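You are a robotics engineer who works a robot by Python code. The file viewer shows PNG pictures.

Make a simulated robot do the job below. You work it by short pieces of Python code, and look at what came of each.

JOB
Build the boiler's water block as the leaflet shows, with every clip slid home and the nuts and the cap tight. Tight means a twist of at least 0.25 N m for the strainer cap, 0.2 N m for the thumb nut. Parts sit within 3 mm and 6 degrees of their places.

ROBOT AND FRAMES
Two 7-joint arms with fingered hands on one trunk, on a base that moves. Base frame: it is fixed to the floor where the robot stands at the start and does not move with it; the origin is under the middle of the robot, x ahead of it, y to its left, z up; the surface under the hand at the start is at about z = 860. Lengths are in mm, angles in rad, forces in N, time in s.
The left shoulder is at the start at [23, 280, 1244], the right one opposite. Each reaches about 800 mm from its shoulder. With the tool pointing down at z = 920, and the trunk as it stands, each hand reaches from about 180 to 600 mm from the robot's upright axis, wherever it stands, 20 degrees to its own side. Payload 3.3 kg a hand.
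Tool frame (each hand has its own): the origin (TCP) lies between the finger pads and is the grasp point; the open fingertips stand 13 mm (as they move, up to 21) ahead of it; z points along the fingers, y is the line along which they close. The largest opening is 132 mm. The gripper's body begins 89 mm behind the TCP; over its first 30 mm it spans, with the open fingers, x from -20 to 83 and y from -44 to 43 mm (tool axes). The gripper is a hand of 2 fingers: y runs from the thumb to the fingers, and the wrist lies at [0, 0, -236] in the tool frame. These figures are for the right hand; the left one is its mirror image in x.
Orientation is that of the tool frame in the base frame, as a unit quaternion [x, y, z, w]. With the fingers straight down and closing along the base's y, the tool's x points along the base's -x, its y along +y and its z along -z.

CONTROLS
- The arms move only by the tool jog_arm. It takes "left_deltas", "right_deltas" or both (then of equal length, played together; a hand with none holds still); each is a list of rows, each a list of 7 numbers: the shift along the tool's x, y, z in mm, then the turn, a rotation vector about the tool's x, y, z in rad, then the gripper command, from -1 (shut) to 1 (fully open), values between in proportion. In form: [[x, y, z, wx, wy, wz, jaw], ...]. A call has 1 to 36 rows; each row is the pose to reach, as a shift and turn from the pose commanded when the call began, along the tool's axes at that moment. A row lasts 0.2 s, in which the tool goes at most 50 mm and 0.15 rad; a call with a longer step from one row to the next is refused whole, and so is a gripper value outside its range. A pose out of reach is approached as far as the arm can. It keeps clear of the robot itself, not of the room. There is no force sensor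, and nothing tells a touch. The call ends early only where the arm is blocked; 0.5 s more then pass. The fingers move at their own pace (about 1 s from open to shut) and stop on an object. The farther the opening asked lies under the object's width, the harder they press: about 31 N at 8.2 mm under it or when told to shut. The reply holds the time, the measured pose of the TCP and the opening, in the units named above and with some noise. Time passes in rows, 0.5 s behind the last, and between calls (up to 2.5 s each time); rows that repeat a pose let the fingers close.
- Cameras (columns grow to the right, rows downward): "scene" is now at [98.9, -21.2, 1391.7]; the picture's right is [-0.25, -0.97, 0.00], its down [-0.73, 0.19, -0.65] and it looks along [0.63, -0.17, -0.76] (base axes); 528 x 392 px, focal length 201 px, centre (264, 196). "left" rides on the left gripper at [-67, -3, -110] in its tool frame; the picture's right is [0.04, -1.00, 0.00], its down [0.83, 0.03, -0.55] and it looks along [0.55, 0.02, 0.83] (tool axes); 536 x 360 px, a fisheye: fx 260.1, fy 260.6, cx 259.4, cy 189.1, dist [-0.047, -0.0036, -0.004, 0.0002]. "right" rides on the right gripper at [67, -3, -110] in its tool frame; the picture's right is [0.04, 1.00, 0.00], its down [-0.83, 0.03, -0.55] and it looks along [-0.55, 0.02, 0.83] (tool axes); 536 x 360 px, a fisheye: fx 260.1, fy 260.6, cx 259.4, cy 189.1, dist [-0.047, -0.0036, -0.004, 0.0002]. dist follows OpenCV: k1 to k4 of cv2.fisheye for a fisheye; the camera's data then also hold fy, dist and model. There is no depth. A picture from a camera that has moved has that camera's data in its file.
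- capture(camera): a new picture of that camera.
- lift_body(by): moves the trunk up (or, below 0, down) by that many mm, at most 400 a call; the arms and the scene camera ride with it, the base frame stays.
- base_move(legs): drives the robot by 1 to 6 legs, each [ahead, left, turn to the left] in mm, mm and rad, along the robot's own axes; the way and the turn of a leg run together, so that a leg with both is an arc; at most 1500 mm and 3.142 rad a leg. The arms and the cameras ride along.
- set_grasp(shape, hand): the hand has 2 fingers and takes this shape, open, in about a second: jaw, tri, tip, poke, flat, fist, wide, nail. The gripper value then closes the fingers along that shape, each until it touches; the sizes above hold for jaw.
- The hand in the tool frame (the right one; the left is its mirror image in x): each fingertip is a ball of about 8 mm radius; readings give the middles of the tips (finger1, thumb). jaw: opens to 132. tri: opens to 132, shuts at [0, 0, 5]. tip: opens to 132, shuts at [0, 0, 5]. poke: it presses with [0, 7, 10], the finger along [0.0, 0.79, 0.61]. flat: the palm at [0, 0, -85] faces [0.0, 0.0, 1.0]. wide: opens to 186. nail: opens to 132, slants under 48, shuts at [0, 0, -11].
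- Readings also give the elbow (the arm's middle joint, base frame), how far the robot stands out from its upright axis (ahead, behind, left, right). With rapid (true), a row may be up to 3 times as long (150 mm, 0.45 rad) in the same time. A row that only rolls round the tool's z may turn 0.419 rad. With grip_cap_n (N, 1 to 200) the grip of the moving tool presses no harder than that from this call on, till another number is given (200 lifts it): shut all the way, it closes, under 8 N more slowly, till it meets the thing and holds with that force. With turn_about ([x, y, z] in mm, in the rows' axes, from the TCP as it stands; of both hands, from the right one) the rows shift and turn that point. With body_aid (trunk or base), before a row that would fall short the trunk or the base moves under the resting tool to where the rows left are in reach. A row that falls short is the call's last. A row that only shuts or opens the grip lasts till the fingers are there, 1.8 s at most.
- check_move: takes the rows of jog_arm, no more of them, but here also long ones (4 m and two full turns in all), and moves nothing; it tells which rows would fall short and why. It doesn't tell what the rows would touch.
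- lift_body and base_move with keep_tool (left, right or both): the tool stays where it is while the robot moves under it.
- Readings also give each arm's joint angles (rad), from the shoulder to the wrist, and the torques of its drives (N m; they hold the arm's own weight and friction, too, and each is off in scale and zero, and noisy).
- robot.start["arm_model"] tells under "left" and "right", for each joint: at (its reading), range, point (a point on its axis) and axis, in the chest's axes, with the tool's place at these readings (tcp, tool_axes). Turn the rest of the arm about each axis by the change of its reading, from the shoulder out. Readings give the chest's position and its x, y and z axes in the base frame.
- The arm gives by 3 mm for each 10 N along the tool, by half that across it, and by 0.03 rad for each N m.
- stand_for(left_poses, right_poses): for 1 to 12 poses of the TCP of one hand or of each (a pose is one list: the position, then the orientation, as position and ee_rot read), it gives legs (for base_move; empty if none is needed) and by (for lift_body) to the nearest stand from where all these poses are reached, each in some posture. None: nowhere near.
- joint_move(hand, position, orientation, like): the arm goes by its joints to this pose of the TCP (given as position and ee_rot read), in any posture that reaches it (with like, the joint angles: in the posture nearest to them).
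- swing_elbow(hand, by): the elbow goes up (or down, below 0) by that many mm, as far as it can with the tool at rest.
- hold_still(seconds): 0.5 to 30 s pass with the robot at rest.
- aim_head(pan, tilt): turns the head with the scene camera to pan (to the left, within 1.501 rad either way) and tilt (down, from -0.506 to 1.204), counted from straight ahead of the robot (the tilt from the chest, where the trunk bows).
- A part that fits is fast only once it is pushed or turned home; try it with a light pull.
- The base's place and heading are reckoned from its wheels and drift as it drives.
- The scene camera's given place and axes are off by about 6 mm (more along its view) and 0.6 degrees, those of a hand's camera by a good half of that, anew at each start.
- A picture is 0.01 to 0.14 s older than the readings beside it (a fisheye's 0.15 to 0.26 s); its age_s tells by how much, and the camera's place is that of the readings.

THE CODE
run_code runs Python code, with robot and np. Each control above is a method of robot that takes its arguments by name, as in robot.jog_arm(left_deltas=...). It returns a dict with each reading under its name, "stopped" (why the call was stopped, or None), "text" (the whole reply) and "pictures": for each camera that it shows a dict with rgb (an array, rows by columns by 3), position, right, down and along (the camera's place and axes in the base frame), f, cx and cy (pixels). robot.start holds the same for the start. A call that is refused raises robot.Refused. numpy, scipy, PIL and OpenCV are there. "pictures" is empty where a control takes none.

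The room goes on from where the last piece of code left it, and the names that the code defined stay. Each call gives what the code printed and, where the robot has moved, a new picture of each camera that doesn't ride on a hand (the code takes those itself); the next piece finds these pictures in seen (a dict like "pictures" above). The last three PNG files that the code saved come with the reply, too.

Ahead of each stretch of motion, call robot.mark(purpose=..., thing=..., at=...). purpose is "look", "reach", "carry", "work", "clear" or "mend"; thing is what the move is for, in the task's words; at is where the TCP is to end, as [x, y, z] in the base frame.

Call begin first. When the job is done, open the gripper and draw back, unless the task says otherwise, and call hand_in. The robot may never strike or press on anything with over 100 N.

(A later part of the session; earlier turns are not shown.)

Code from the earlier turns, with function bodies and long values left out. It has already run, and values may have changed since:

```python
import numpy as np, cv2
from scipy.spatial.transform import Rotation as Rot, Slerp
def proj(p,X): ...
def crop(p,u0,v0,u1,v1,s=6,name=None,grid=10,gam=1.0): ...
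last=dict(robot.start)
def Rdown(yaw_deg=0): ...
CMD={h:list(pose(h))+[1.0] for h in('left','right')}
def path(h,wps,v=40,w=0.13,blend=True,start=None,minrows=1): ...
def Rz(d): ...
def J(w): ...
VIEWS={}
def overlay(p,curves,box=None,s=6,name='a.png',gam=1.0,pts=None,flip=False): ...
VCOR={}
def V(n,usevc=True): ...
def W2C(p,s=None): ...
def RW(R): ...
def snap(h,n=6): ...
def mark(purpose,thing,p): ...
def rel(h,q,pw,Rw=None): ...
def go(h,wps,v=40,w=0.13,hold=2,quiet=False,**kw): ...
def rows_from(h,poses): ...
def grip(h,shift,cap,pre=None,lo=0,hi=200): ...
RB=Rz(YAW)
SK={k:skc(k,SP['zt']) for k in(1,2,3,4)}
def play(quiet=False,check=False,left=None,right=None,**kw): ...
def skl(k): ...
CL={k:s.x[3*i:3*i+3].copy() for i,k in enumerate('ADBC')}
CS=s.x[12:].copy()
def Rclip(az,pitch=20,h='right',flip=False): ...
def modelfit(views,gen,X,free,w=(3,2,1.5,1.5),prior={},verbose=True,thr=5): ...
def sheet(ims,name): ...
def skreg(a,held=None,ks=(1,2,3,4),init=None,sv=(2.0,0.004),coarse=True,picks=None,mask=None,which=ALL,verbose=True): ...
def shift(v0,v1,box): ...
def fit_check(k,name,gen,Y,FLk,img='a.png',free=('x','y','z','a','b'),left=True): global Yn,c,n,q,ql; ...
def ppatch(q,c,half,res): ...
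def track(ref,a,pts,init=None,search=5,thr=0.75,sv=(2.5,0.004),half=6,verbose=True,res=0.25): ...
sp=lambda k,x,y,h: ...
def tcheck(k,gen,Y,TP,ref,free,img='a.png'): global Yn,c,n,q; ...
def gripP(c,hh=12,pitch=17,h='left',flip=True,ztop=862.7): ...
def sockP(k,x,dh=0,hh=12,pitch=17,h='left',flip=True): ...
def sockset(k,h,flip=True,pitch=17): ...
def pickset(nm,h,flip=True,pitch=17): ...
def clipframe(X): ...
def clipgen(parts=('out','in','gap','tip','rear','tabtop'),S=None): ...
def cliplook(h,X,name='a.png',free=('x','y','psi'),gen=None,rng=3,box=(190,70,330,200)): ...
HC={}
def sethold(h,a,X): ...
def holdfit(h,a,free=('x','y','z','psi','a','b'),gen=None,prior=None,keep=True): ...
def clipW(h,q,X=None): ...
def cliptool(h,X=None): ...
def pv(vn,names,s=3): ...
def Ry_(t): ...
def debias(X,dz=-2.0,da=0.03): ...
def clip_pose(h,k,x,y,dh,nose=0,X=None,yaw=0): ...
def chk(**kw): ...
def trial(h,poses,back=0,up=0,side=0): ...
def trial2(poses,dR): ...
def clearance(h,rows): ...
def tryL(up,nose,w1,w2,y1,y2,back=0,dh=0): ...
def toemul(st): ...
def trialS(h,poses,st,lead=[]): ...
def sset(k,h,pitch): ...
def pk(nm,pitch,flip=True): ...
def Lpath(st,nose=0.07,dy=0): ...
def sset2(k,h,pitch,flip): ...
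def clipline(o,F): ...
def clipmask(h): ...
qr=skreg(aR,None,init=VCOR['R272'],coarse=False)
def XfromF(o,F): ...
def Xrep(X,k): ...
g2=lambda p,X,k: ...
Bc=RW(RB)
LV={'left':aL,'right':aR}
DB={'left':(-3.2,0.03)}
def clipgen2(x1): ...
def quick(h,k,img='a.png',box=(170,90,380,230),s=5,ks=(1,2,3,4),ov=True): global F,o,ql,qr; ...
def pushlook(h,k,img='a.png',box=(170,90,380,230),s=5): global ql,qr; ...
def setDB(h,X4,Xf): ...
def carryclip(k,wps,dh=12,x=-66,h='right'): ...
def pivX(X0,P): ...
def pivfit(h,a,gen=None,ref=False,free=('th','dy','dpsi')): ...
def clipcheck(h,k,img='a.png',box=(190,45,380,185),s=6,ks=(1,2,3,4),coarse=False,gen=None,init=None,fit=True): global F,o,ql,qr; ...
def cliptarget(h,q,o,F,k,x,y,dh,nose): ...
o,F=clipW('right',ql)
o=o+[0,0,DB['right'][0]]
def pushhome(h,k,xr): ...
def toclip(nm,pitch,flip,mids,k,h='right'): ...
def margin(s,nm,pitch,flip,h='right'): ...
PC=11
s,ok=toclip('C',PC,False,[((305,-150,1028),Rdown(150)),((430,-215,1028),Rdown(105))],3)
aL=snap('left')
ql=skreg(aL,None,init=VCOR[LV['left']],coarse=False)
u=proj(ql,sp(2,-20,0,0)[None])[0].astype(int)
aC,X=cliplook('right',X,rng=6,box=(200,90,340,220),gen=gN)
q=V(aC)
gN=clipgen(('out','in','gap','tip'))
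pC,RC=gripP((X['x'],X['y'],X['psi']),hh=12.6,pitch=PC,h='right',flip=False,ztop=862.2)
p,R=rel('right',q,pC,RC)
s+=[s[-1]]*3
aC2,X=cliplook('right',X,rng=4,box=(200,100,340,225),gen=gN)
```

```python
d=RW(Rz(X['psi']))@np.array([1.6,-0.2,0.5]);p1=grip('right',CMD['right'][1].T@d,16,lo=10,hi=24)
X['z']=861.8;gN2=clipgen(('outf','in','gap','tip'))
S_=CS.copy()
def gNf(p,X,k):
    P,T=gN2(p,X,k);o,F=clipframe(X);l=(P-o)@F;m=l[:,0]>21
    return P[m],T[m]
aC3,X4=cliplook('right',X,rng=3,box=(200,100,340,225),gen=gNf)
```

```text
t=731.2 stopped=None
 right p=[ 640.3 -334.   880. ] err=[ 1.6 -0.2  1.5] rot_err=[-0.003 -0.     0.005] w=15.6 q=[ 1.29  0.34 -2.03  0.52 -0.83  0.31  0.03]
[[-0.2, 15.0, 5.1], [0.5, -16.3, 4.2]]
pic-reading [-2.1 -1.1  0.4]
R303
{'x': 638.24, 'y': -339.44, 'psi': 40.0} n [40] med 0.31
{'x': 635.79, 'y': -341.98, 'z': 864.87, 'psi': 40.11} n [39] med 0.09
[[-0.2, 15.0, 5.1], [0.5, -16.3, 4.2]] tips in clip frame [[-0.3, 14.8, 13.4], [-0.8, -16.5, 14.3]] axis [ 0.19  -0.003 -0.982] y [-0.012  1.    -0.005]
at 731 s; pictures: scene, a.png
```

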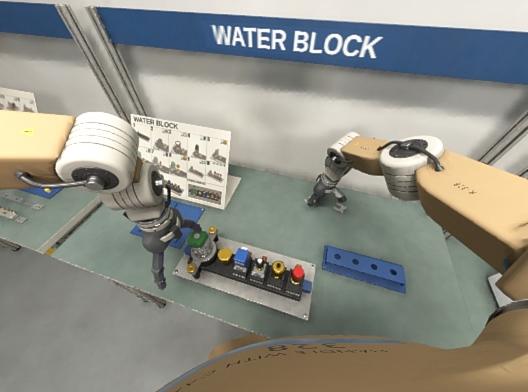

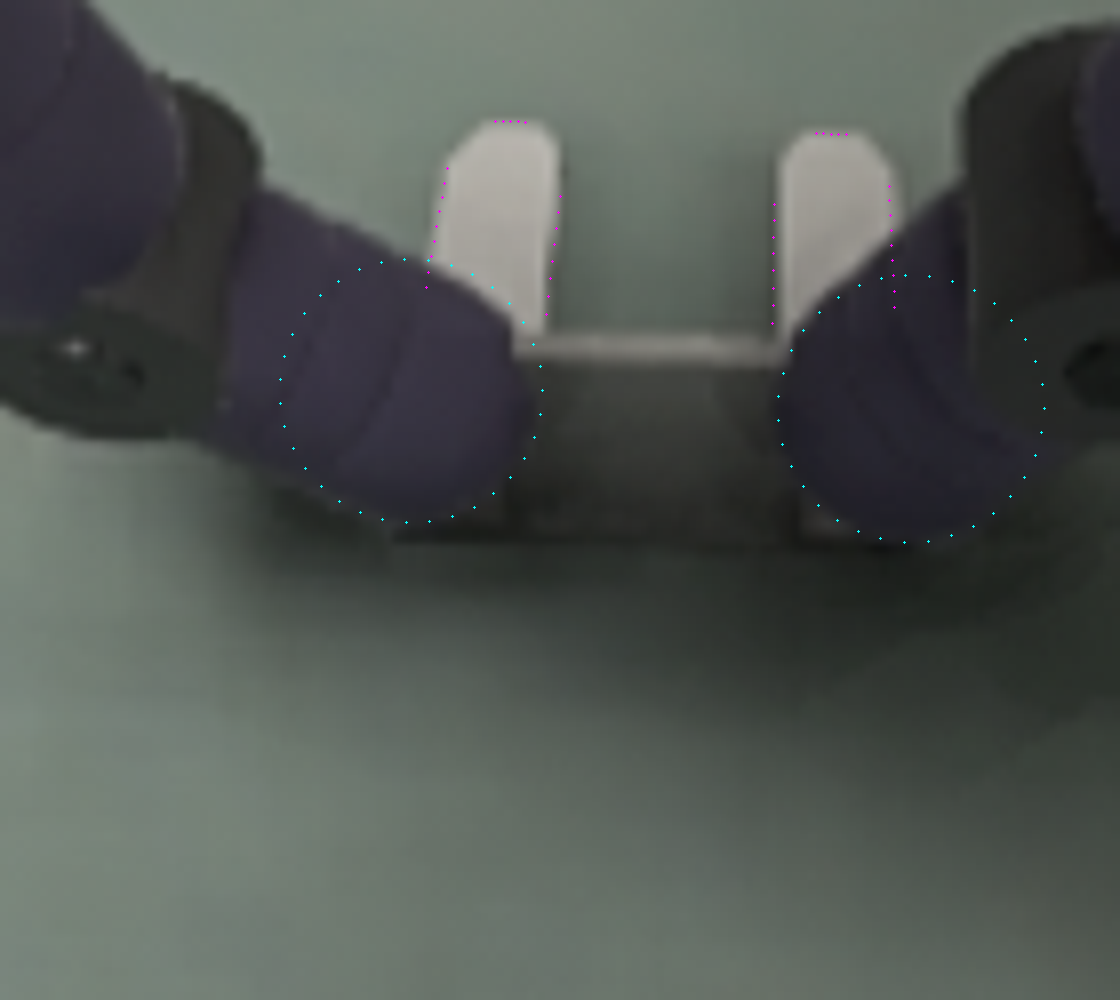

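```python
def gNf(p,X,k):
    P,T=gN2(p,X,k);o,F=clipframe(X);l=(P-o)@F;m=np.where(np.abs(l[:,1])>16.5,l[:,0]>29,l[:,0]>21)
    return P[m],T[m]
X4=modelfit([V(aC3)],gNf,X4,['x','y','psi'],w=(1.5,1.5))
sethold('right',aC3,X4);HC['right']['gen']=gNf;pivfit('right',aC3,ref=True);DB['right']=(0,0)
def carryclip(k,wps,dh=12,x=-66,h='right',nose=0):
    X0=HC[h]['X0'];pw,Rw=clip_pose(h,k,x,0,dh,nose,X=X0);pc,Rc=W2C(pw),RW(Rw);R1=CMD[h][1];p1=CMD[h][0].copy()
    up=[[p1+[0,0,z],R1,-1] for z in (3,9,18,30)]
    s=path(h,[(p1+[-6,0,62],None,-1)]+[(np.array(p,float),RW(R) if R is not None else Rc,-1) for p,R in wps]+[(pc+[-3,0,24],Rc,-1),(pc,Rc,-1)],v=34,w=0.14,start=up[-1])
    ins=[[W2C(clip_pose(h,k,x_,0,d_,nose,X=X0)[0]),Rc,-1] for x_,d_ in((-66,0),(-50,0),(-35,0),(-26,0),(-45,0),(-55,40))]
    rows=up+s;print(len(rows),'clearance',round(clearance(h,rows[:-4]),1));r=chk(**{h:(rows+ins)[-36:]});return rows,'every row' in r['text']
rows,ok=carryclip(3,[((540,-290,995),Rclip(30,9,'right')),((370,-215,1028),Rclip(5,8,'right')),((285,-188,1026),None),((256,-182,1003),None)],nose=0.04);assert ok
mark('carry','clip',rows[-1][0])
play(right=rows+[rows[-1]]*3)
clipcheck('right',3,coarse=True,init=np.zeros(6),box=(175,130,365,270))
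```

```text
{'x': 638.36, 'y': -339.58, 'psi': 40.18} n [34] med 0.28
in hand {'th': 0.0, 'dy': 0.0, 'dpsi': 0.0, 'dx': 0.0}
22 clearance 24.0
every row is in reach
t=737.1 stopped=None
 right p=[ 261.1 -180.3  951.5] err=[0.6 0.5 1.6] rot_err=[-0.001 -0.002  0.004] w=15.2 q=[ 1.62 -0.23 -2.11  2.02 -1.2  -0.25  2.77]
pic-reading [0.  0.3 0.9]
R304
in hand {'th': -0.042, 'dy': 0.567, 'dpsi': -0.577, 'dx': 0.0}
R304 [-1.9  2.6  0.3] [1.1 1.4 2.3] n 52 med 0.31 
rear [-67.5   3.8  14.2] tip [-26.6   3.7  14.2] yaw -0.2 nose -0.002 roll 0.000
pic-reading [ 1.4  0.8 -0.2]
L305
at 737 s; pictures: scene, a.png
```

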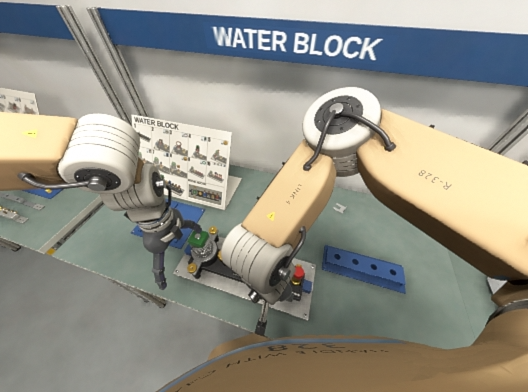

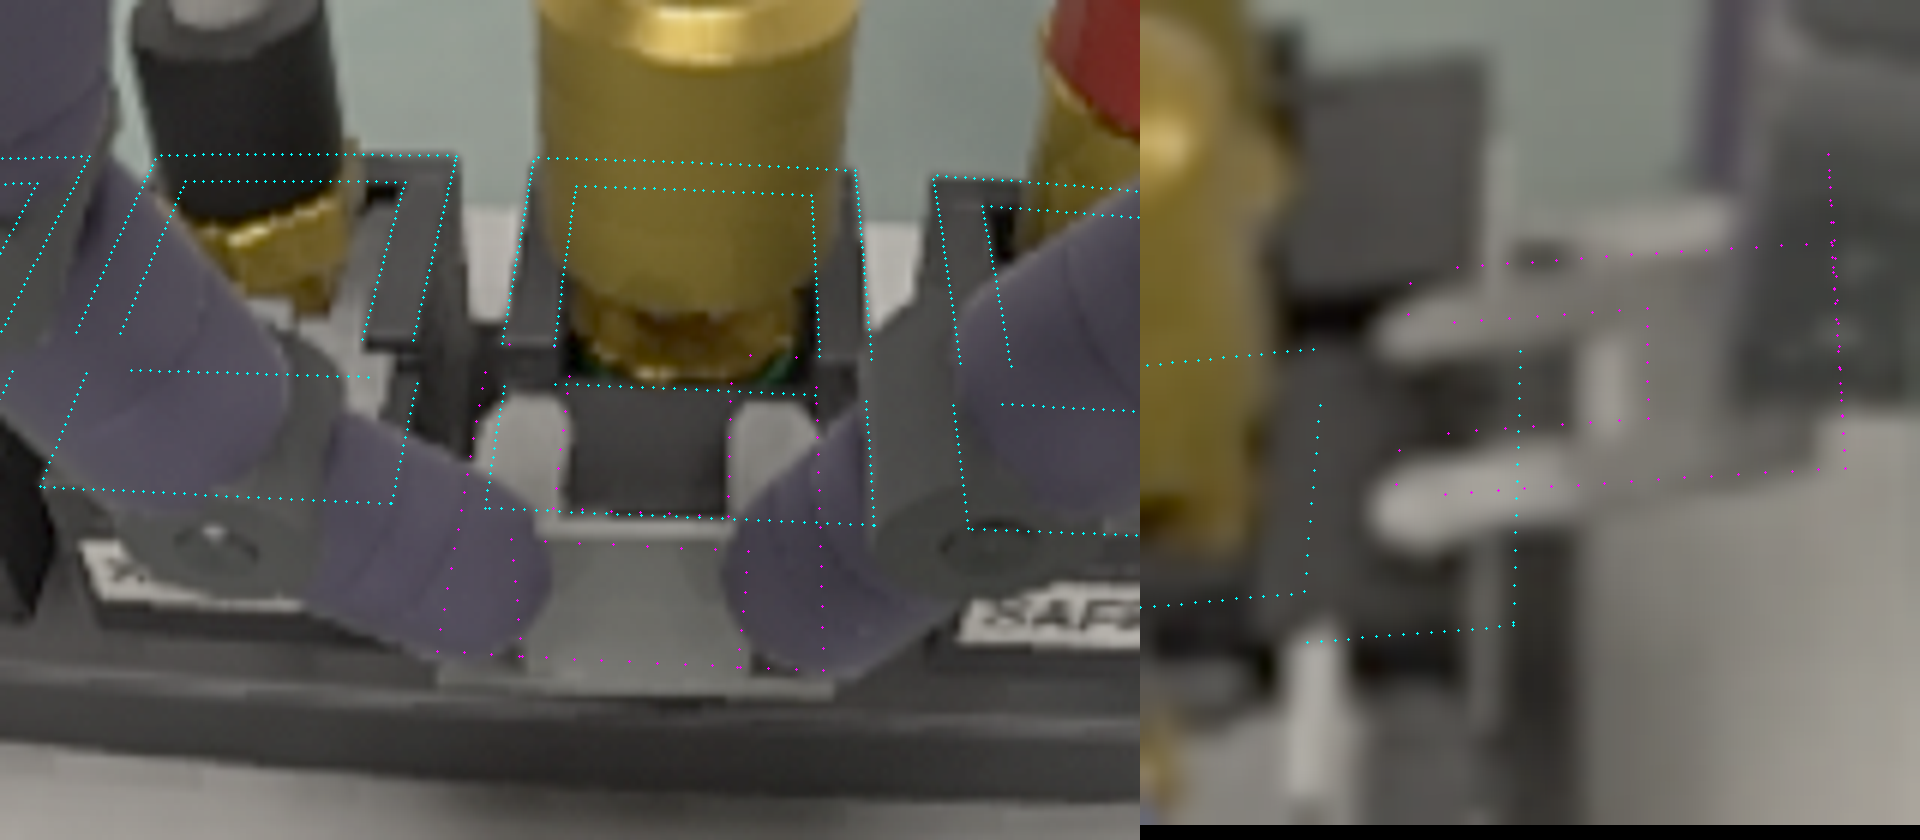

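```python
def pivcoarse(h,a,lo=-0.15,hi=0.3):
    H=HC[h];q=dict(H['q']);q['rgb']=VIEWS[a]['rgb'];g=clipgen(('tip',));best=(-1e9,)
    im=cv2.GaussianBlur(q['rgb'].mean(2).astype(np.float32),(0,0),0.7)
    for th in np.arange(lo,hi,0.01):
        X=pivX(H['X0'],dict(H['P'],th=th));P,T=g(q,X,0);o,F=clipframe(X);A=proj(q,P-F[:,0]*1.2).astype(np.float32);B=proj(q,P+F[:,0]*1.2).astype(np.float32)
        s=(cv2.remap(im,A[None,:,0],A[None,:,1],1)-cv2.remap(im,B[None,:,0],B[None,:,1],1)).mean()
        if s>best[0]: best=(s,th)
    H['P']['th']=best[1];return best
print(pivcoarse('right','R304'));HC['right']['P'].update(dy=0,dpsi=0);pivfit('right','R304')
def showclip(h,k,img='a.png',box=(205,150,315,260),s=9):
    global o,F
    o,F=clipW(h,ql);o=o+[0,0,DB[h][0]];Xrep(XfromF(o,F),k)
    u=proj(qr,sp(k,-35,0,0)[None])[0].astype(int)
    sheet([overlay(ql,[proj(ql,clipline(o,F)),proj(ql,np.vstack([skl(j) for j in(1,2,3,4)]))],box=box,s=s,name=None,flip=True,gam=0.6),overlay(qr,[proj(qr,clipline(o,F)),proj(qr,np.vstack([skl(j)[::2] for j in(2,3,4)]))],box=(u[0]-27,u[1]-25,u[0]+25,u[1]+30),s=15,name=None,flip=True,gam=0.6)],img)
qr=skreg('L305',None,init=VCOR['L287']+[-1,0,0,0,0,0],coarse=False)
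showclip('right',3,box=(205,140,315,250))
```

```text
(np.float32(50.18961), np.float64(0.09000000000000022))
in hand {'th': 0.094, 'dy': -0.134, 'dpsi': 1.006, 'dx': 0.0}
L305 [1.7 1.7 0.1] [ 0.3 -2.4 -0.4] n 42 med 0.19 
rear [-69.2   3.   14.4] tip [-28.7   4.    9. ] yaw 1.4 nose 0.134 roll 0.001
at 737 s; pictures: a.png
```

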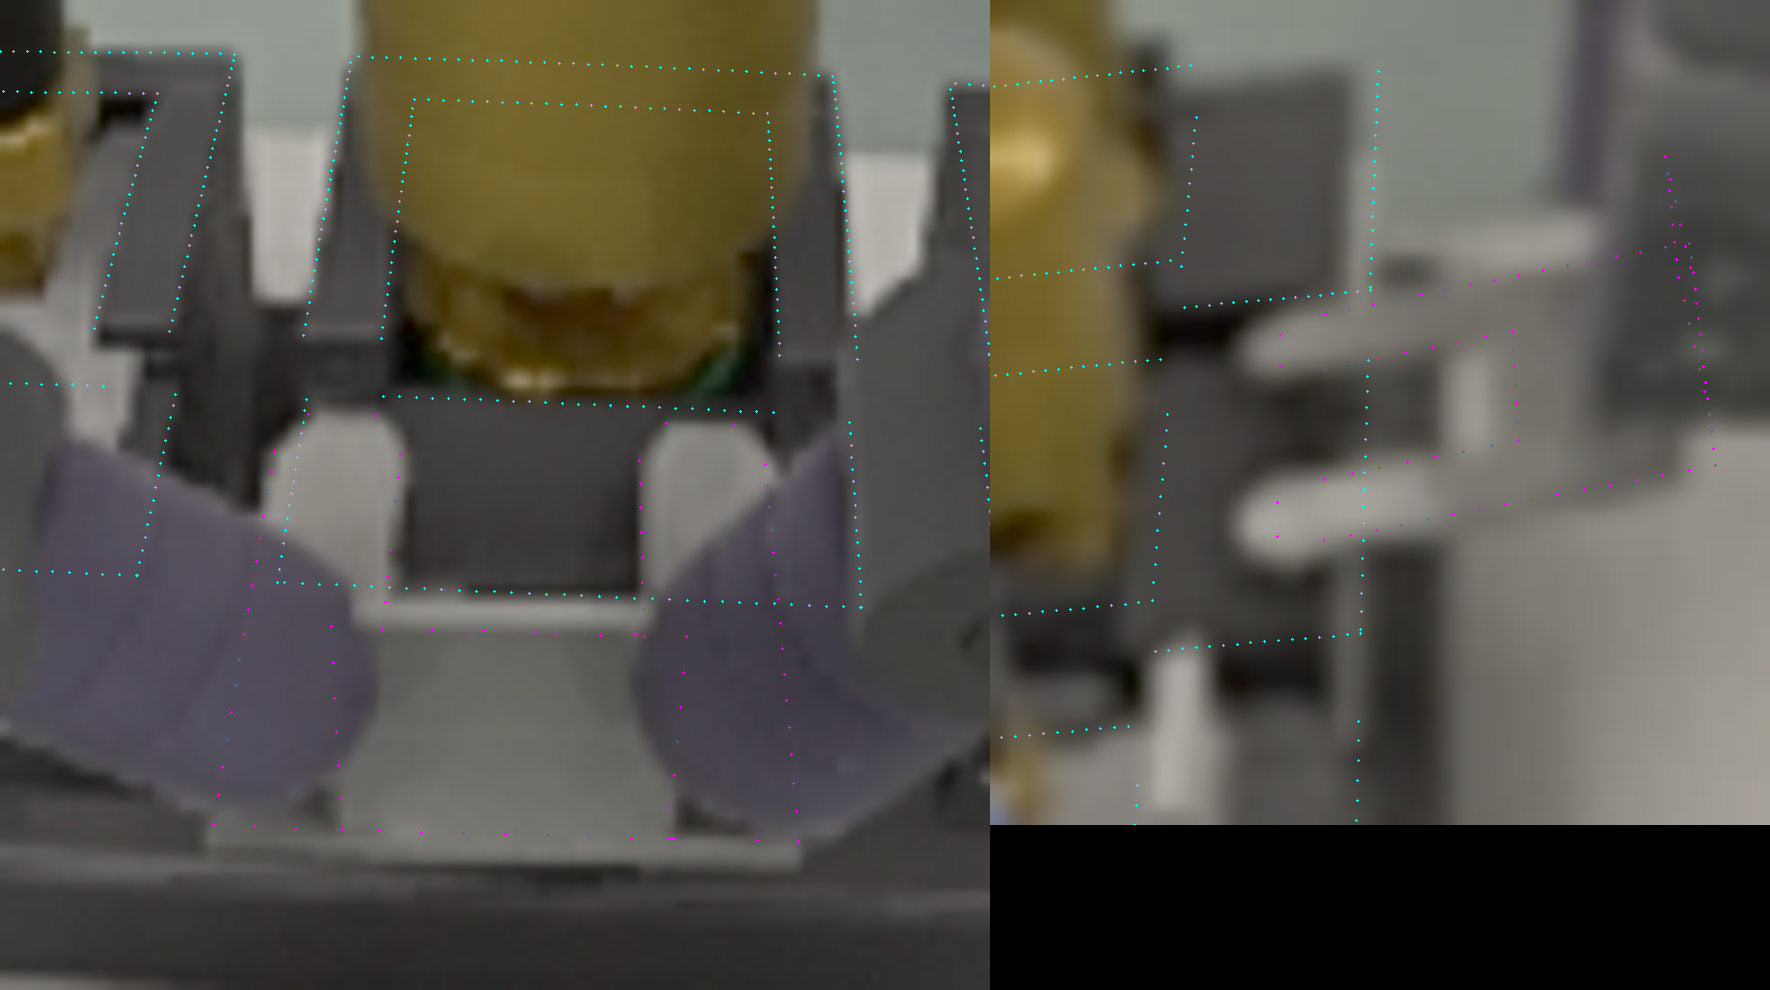

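```python
p,R=cliptarget('right',ql,o,F,3,-65.5,0.2,2.2,0.125);print((p-CMD['right'][0])@Bc)
go('right',[(p+[0,0,6],R,-1),(p,R,-1)],v=4,w=0.04,hold=3)
def clipcheck2(k,img='a.png',box=(205,140,315,250),fit=True,lo=-0.15):
    global ql,qr
    a=snap('right')
    if fit: pivcoarse('right',a,lo=lo);pivfit('right',a)
    ql=skreg(a,None,init=VCOR[LV['right']],coarse=False,mask=clipmask('right'));LV['right']=a
    b=snap('left');qr=dict(V('L305'));qr['rgb']=VIEWS[b]['rgb'];qr.pop('_f',None)
    showclip('right',k,img,box=box)
clipcheck2(3)
```

```text
[  3.577  -2.83  -12.226]
t=739.1 stopped=None
 right p=[ 264.5 -184.6  937.3] err=[ 1.1 -0.3 -0.4] rot_err=[-0.007 -0.     0.003] w=15.3 q=[ 1.58 -0.23 -2.15  1.99 -1.19 -0.27  2.77]
pic-reading [-0.3 -0.2  0.8]
R306
in hand {'th': -0.075, 'dy': 0.241, 'dpsi': 0.362, 'dx': 0.0}
R306 [-0.4  2.3  0.1] [2.2 1.8 2.7] n 56 med 0.25 
pic-reading [ 1.4  0.9 -0.2]
L307
rear [-61.3  -0.4  -0.3] tip [-20.4  -0.9   1.5] yaw -0.7 nose -0.045 roll -0.007
at 739 s; pictures: scene, a.png
```

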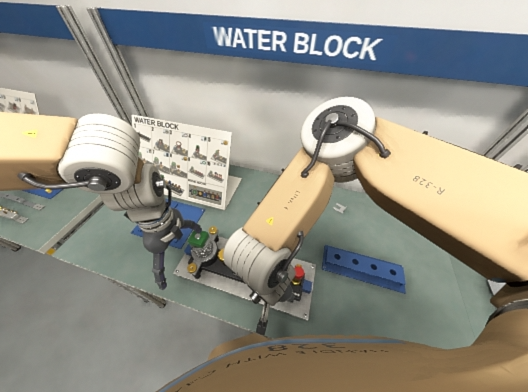

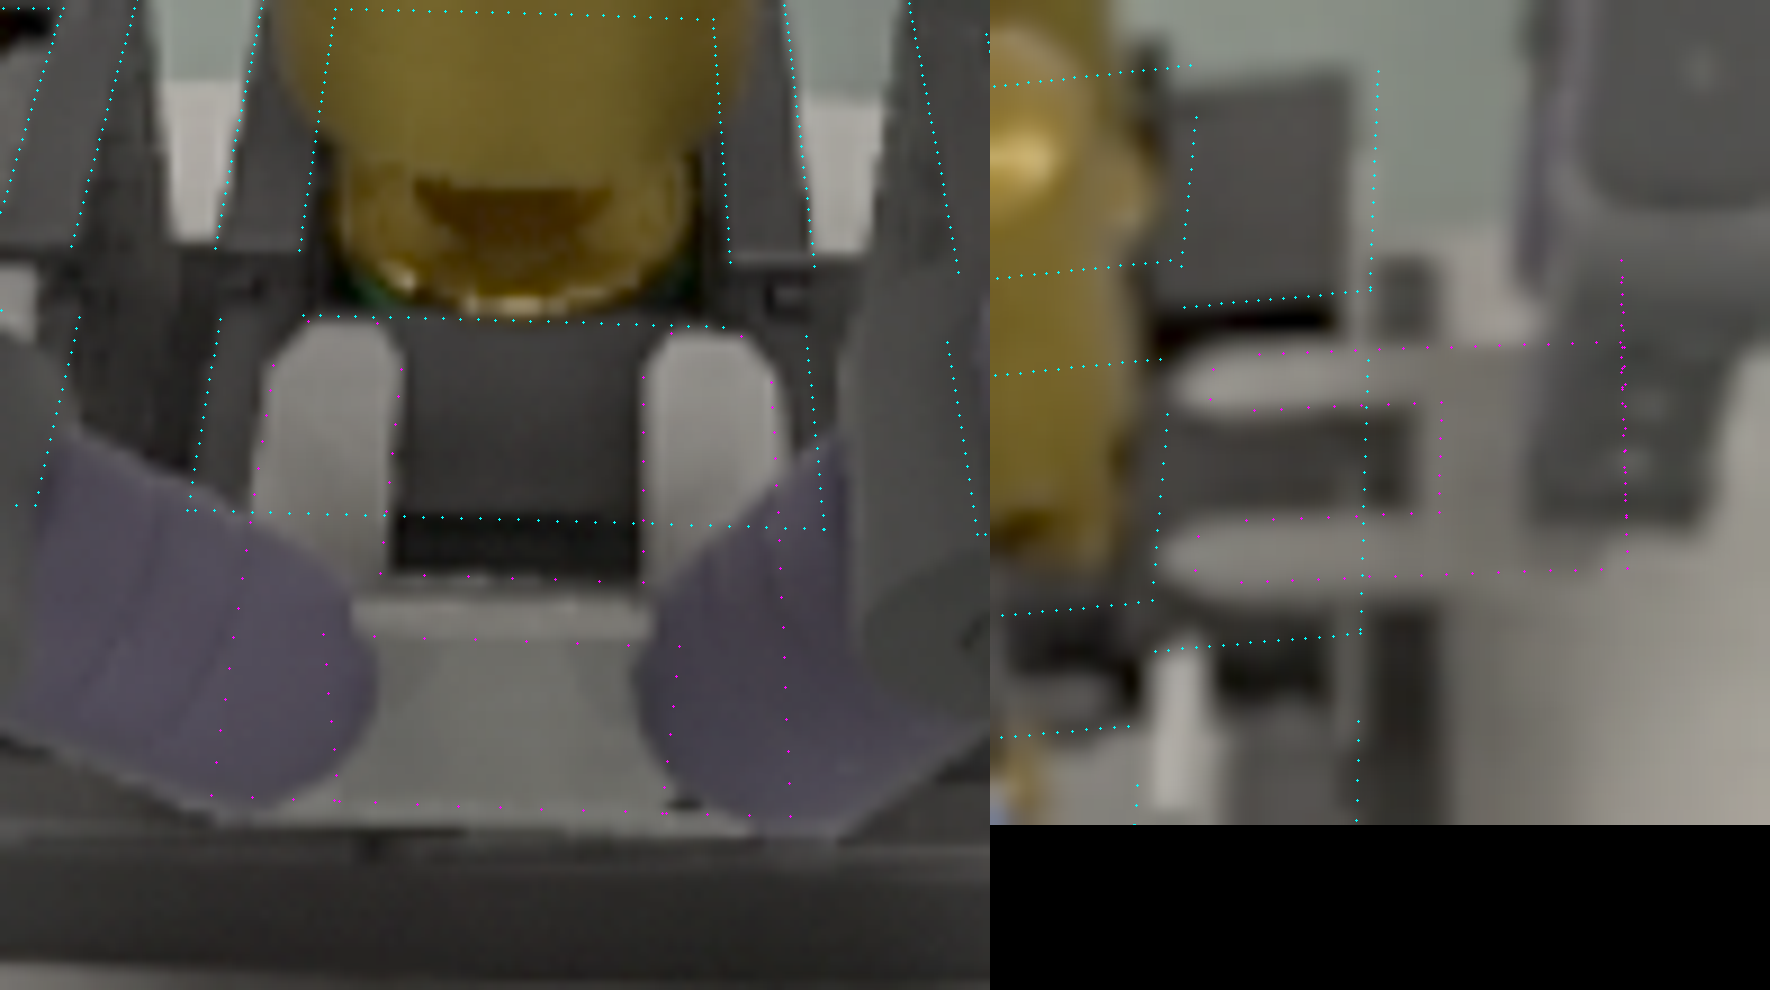

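```python
DB['right']=(-0.85,0)
piv=W2C(sp(3,-35.8,0,-6.3));M=Rot.from_rotvec(Bc[:,1]*0.08).as_matrix()
p0,R0=CMD['right'][0].copy(),CMD['right'][1].copy()
p=piv+M@(p0-piv)+Bc@[1.5,0.8,0];R=M@R0;print((p-p0)@Bc)
mark('work','clip',p+Bc@[27,0,0])
go('right',[(p,R,-1)],v=3,w=0.035,hold=2)
clipcheck2(3)
```

```text
[3.21  0.8   2.109]
t=740.6 stopped=None
 right p=[ 267.4 -183.4  940. ] err=[0.7 0.7 0.2] rot_err=[-0.005 -0.006  0.002] w=15.3 q=[ 1.58 -0.14 -2.13  1.99 -1.13 -0.24  2.66]
pic-reading [ 0.5 -1.9  0.7]
R308
in hand {'th': -0.092, 'dy': 0.011, 'dpsi': 1.027, 'dx': 0.0}
R308 [-0.6  2.2 -0.4] [2.6 2.7 3.9] n 58 med 0.3 
pic-reading [ 1.4  0.9 -0.1]
L309
rear [-59.7   0.4   0.8] tip [-18.8   0.4   0.2] yaw 0.0 nose 0.016 roll -0.002
at 741 s; pictures: scene, a.png
```

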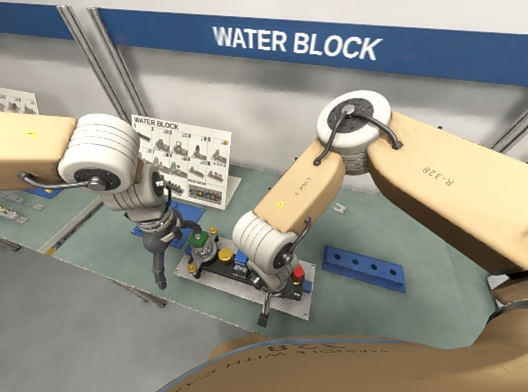

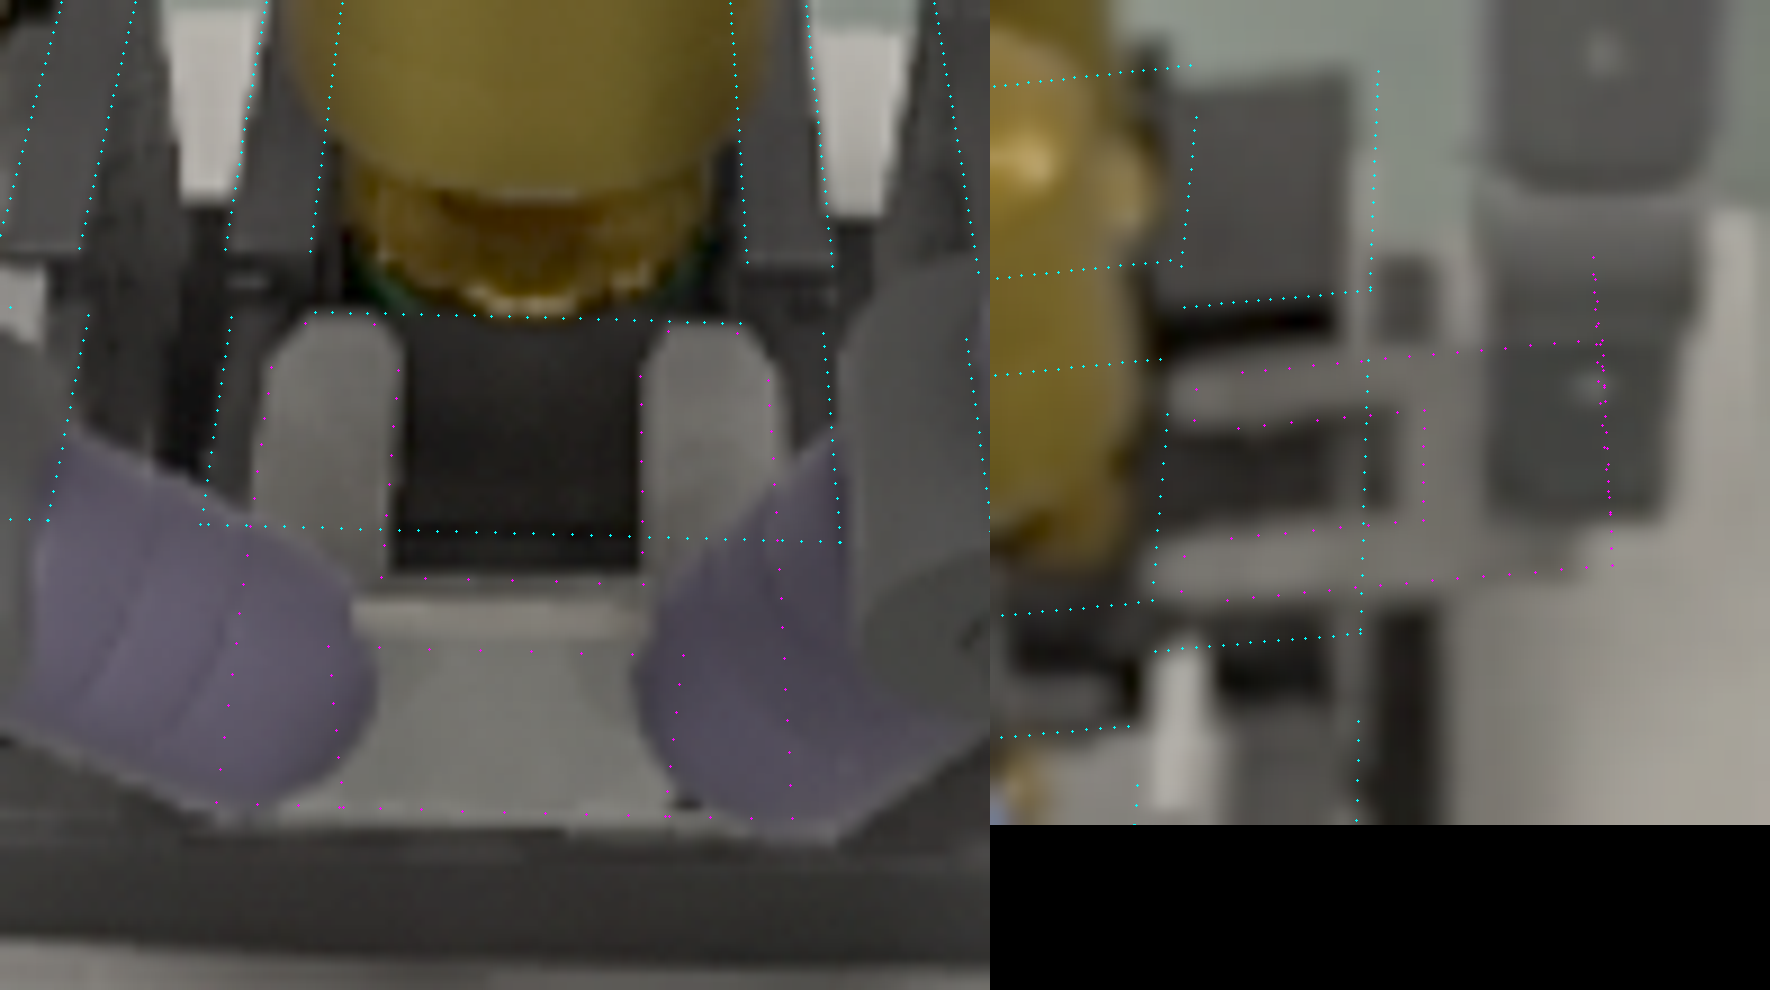

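```python
p0,R0=CMD['right'][0].copy(),CMD['right'][1].copy()
play(right=[[p0+Bc@[x,-0.3,0],R0,-1] for x in(1.5,4,7,10,12,12,12)])
print(last['right_joint torques'])
clipcheck2(3,fit=False)
```

```text
t=742.1 stopped=None
 right p=[ 279.6 -187.5  939.2] err=[ 1.2 -0.6 -0.6] rot_err=[-0.003 -0.006  0.002] w=15.3 q=[ 1.59 -0.1  -2.14  1.98 -1.12 -0.24  2.62]
[10.66, 0.68, 4.3, 1.15, -0.19, -0.12, 0.04]
pic-reading [-0.5  0.4 -0.7]
R310
R310 [-0.1  2.2  0.5] [2.6 2.3 4.2] n 56 med 0.19 
pic-reading [ 1.4  0.9 -0.1]
L311
rear [-47.1   0.    0.2] tip [-6.2  0.1 -0.4] yaw 0.1 nose 0.016 roll -0.001
at 742 s; pictures: scene, a.png
```

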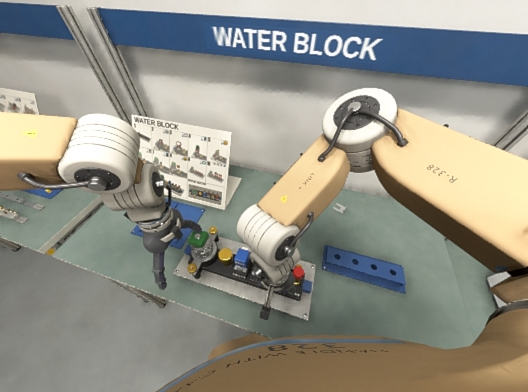

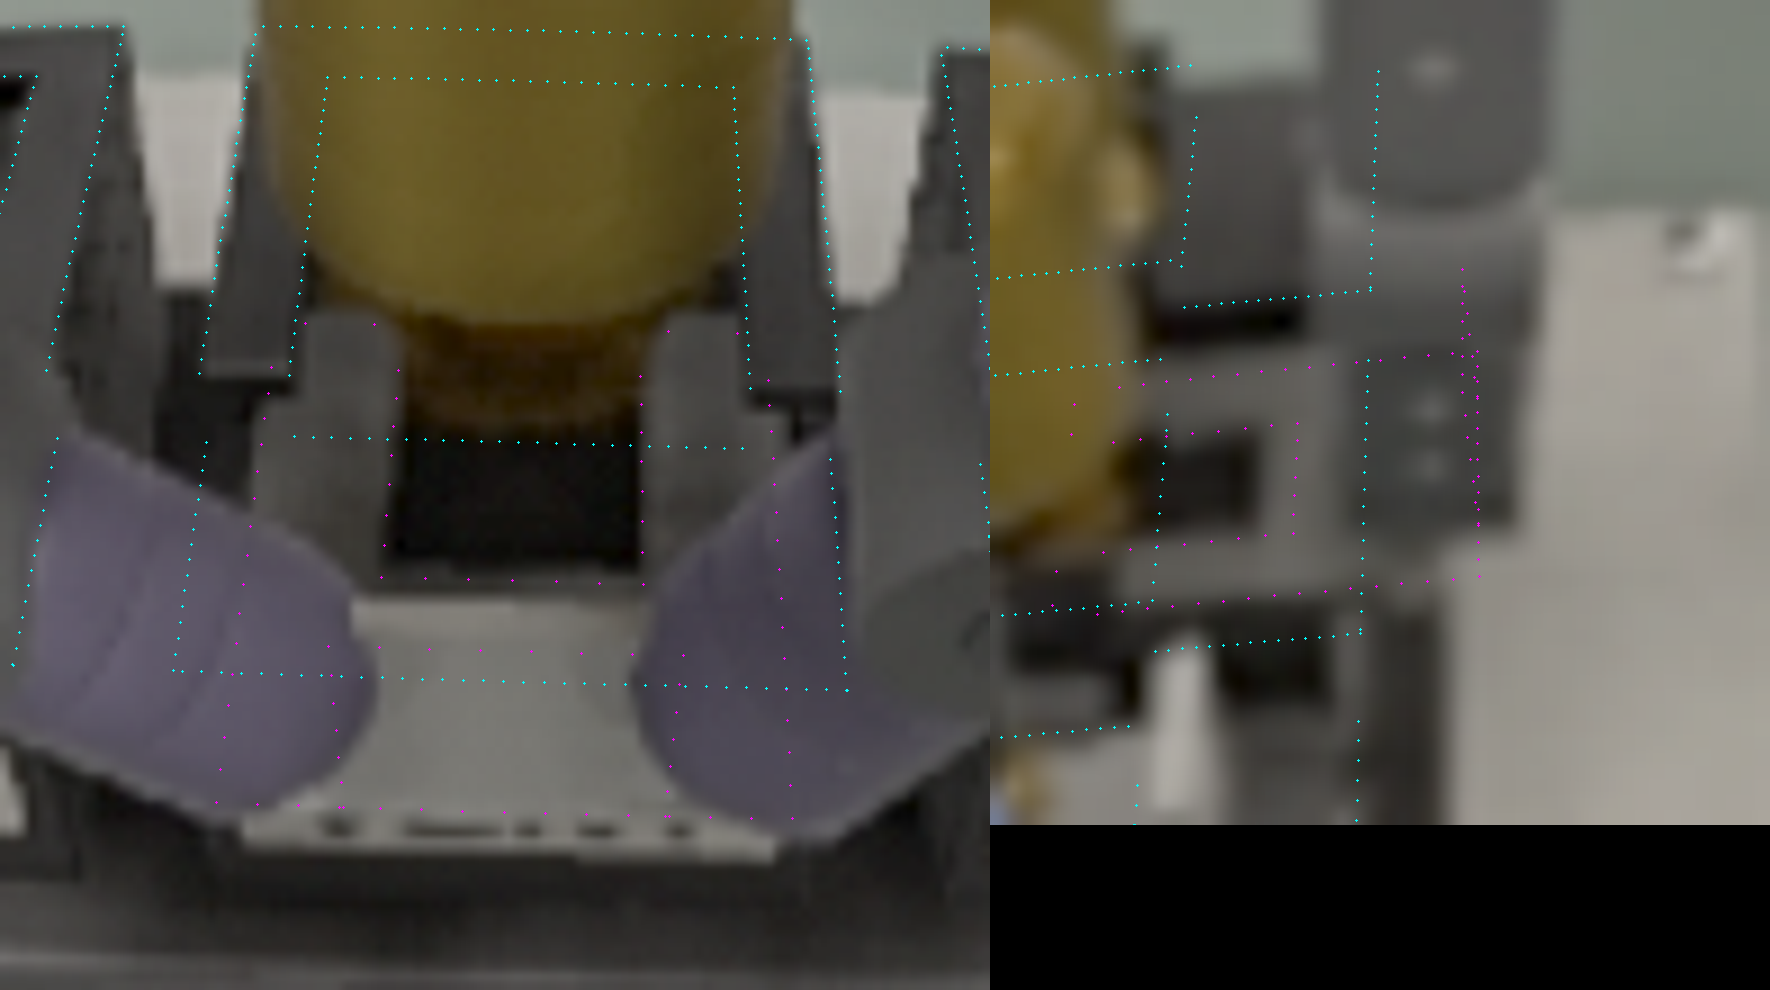

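```python
play(right=[[p0+Bc@[x,-0.3,0.2],R0,-1] for x in(14,17.5,21.5,25,27,27,27)])
a=snap('right');ql=skreg(a,None,init=VCOR[LV['right']],coarse=False,mask=clipmask('right'));LV['right']=a
o,F=clipW('right',ql);o=o+[0,0,DB['right'][0]];Xrep(XfromF(o,F),3);T0=np.array(last['right_joint torques']);print(T0)
overlay(ql,[proj(ql,clipline(o,F)),proj(ql,np.vstack([skl(j) for j in(1,2,3,4)]))],box=(175,130,365,270),s=6,name='b.png',flip=True,gam=0.6)
xr=((o-SK[3])@RB)[0];assert -35<xr<-30.5 and abs(T0[4])<0.8 and abs(T0[5])<0.8
pushhome('right',3,xr)
```

```text
t=743.6 stopped=None
 right p=[ 293.1 -190.6  940.7] err=[ 0.  -0.7  0.7] rot_err=[-0.003 -0.006  0.002] w=15.2 q=[ 1.6  -0.06 -2.14  1.97 -1.1  -0.23  2.56]
pic-reading [-0.1 -0.4  0. ]
R312
R312 [-0.1  2.4 -0.8] [3.7 3.4 2.7] n 68 med 0.22 
rear [-33.1  -0.4   0.8] tip [ 7.8 -0.4  0.1] yaw 0.0 nose 0.016 roll 0.000
[11.09  0.65  4.23  0.83 -0.26 -0.15  0.04]
t=749.1 stopped=None
 right p=[ 294.9 -188.8  941.6] err=[-1.4  1.8  1.6] rot_err=[-0.004  0.002  0.004] w=0.0 q=[ 1.6  -0.05 -2.13  1.96 -1.1  -0.22  2.54]
pic-reading [-1.  -0.9 -0.9]
R313
R313 [-0.5  1.9  0. ] [3.2 3.6 2. ] n 64 med 0.26 
tips [[-32.3, 6.4, 12.4], [-32.7, -4.5, 13.2]] cmd [-29.1  -2.4  11.5]
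pic-reading [ 1.4  0.9 -0.2]
L314
[13.21, 3.4, 2.53, -1.13, -1.77, -1.14, 0.0]
at 749 s; pictures: scene, b.png, a.png
```

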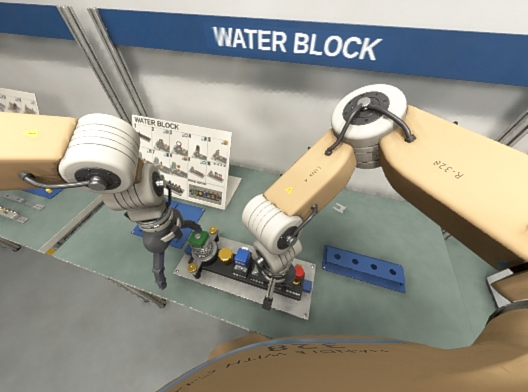

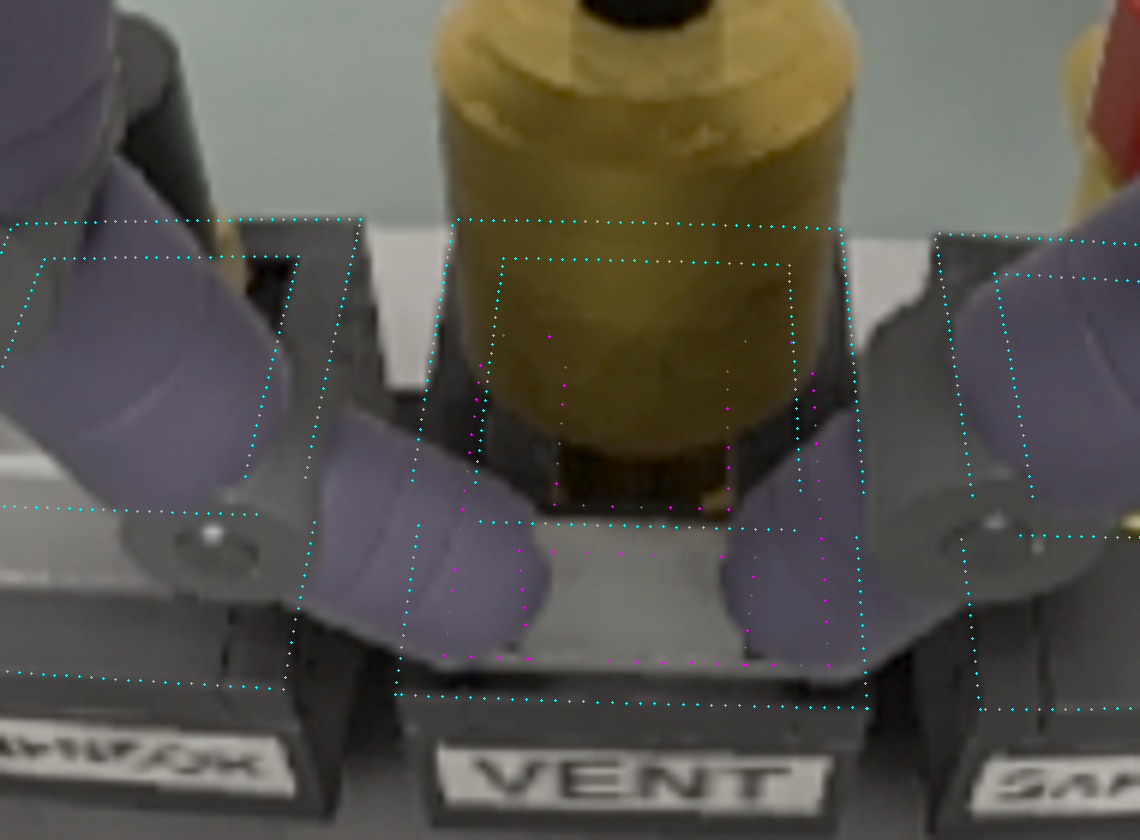

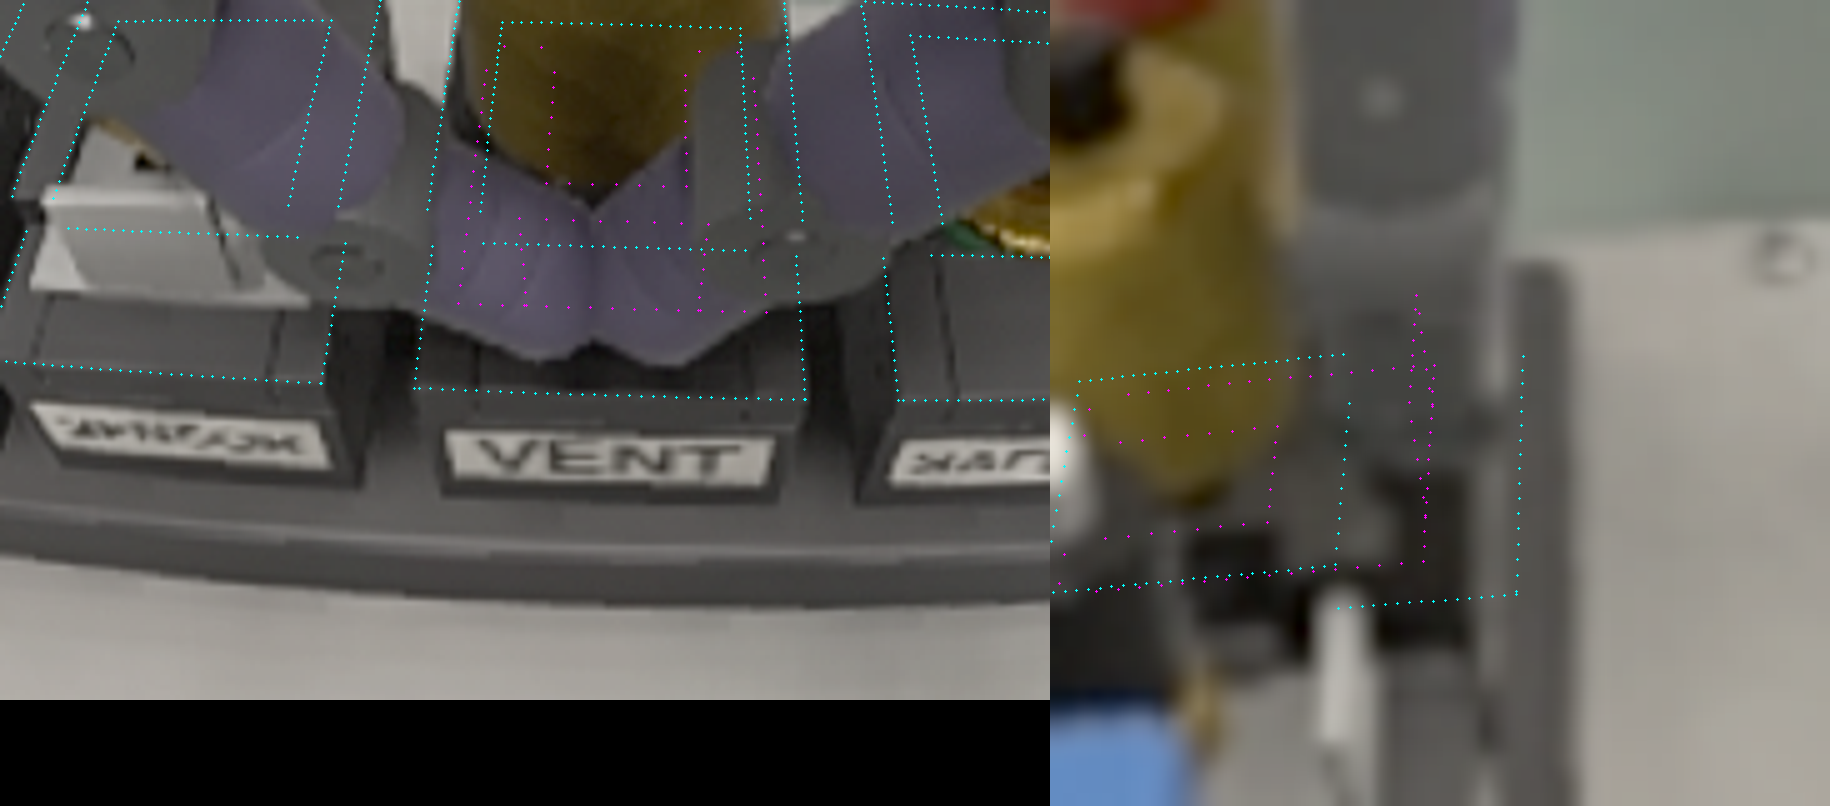

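```python
for PD in(7,9,11):
    s,ok=toclip('D',PD,False,[((300,-215,1028),Rdown(0)),((430,-310,1028),Rdown(25))],4);print(PD,margin(s,'D',PD,False))
PD=9
s,ok=toclip('D',PD,False,[((300,-215,1028),Rdown(0)),((430,-310,1028),Rdown(25))],4);assert ok and all(margin(s,'D',PD,False)[:3])
mark('clear','clip',s[3][0]);play(right=s[:4],quiet=True)
mark('reach','clip',s[-1][0]);play(right=s[4:]+[s[-1]]*3)
aL=snap('left');ql=dict(V('L305'));ql['rgb']=VIEWS[aL]['rgb'];ql.pop('_f',None)
u=proj(ql,sp(2,-20,0,0)[None])[0].astype(int)
crop(ql,u[0]-50,u[1]-55,u[0]+50,u[1]+65,s=9,gam=0.6,grid=0).rotate(180).save('b.png')
X=dict(x=CL['D'][0],y=CL['D'][1]-3,z=862.0,psi=CL['D'][2],a=0,b=0)
aD,X=cliplook('right',X,rng=6,box=(200,90,340,220),gen=gN)
```

```text
18 clearance 24.1
every row is in reach
7 [True, True, True, True]
18 clearance 24.2
every row is in reach
9 [True, True, True, True]
18 clearance 24.2
every row is in reach
11 [True, True, True, True]
18 clearance 24.2
every row is in reach
t=754.8 stopped=None
 right p=[ 619.4 -455.8  926.1] err=[ 2.  -0.8  5. ] rot_err=[ 0.     0.003 -0.   ] w=33.0 q=[ 1.47  0.74 -2.14  0.93 -0.83  0.35 -0.28]
pic-reading [-0.3  0.1 -0.3]
L315
pic-reading [-0.2  0.  -0.3]
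R316
{'x': 619.63, 'y': -459.73, 'psi': 55.67} n [70] med 0.36
{'x': 618.1, 'y': -461.89, 'z': 865.76, 'psi': 55.4} n [70] med 0.19
[[0.8, 25.4, 4.4], [0.1, -26.6, 4.9]] tips in clip frame [[-3.6, 27.1, 59.5], [-2.4, -24.9, 59.0]] axis [ 0.154  0.003 -0.988] y [-0.008  1.     0.002]
at 755 s; pictures: scene, b.png, a.png
```

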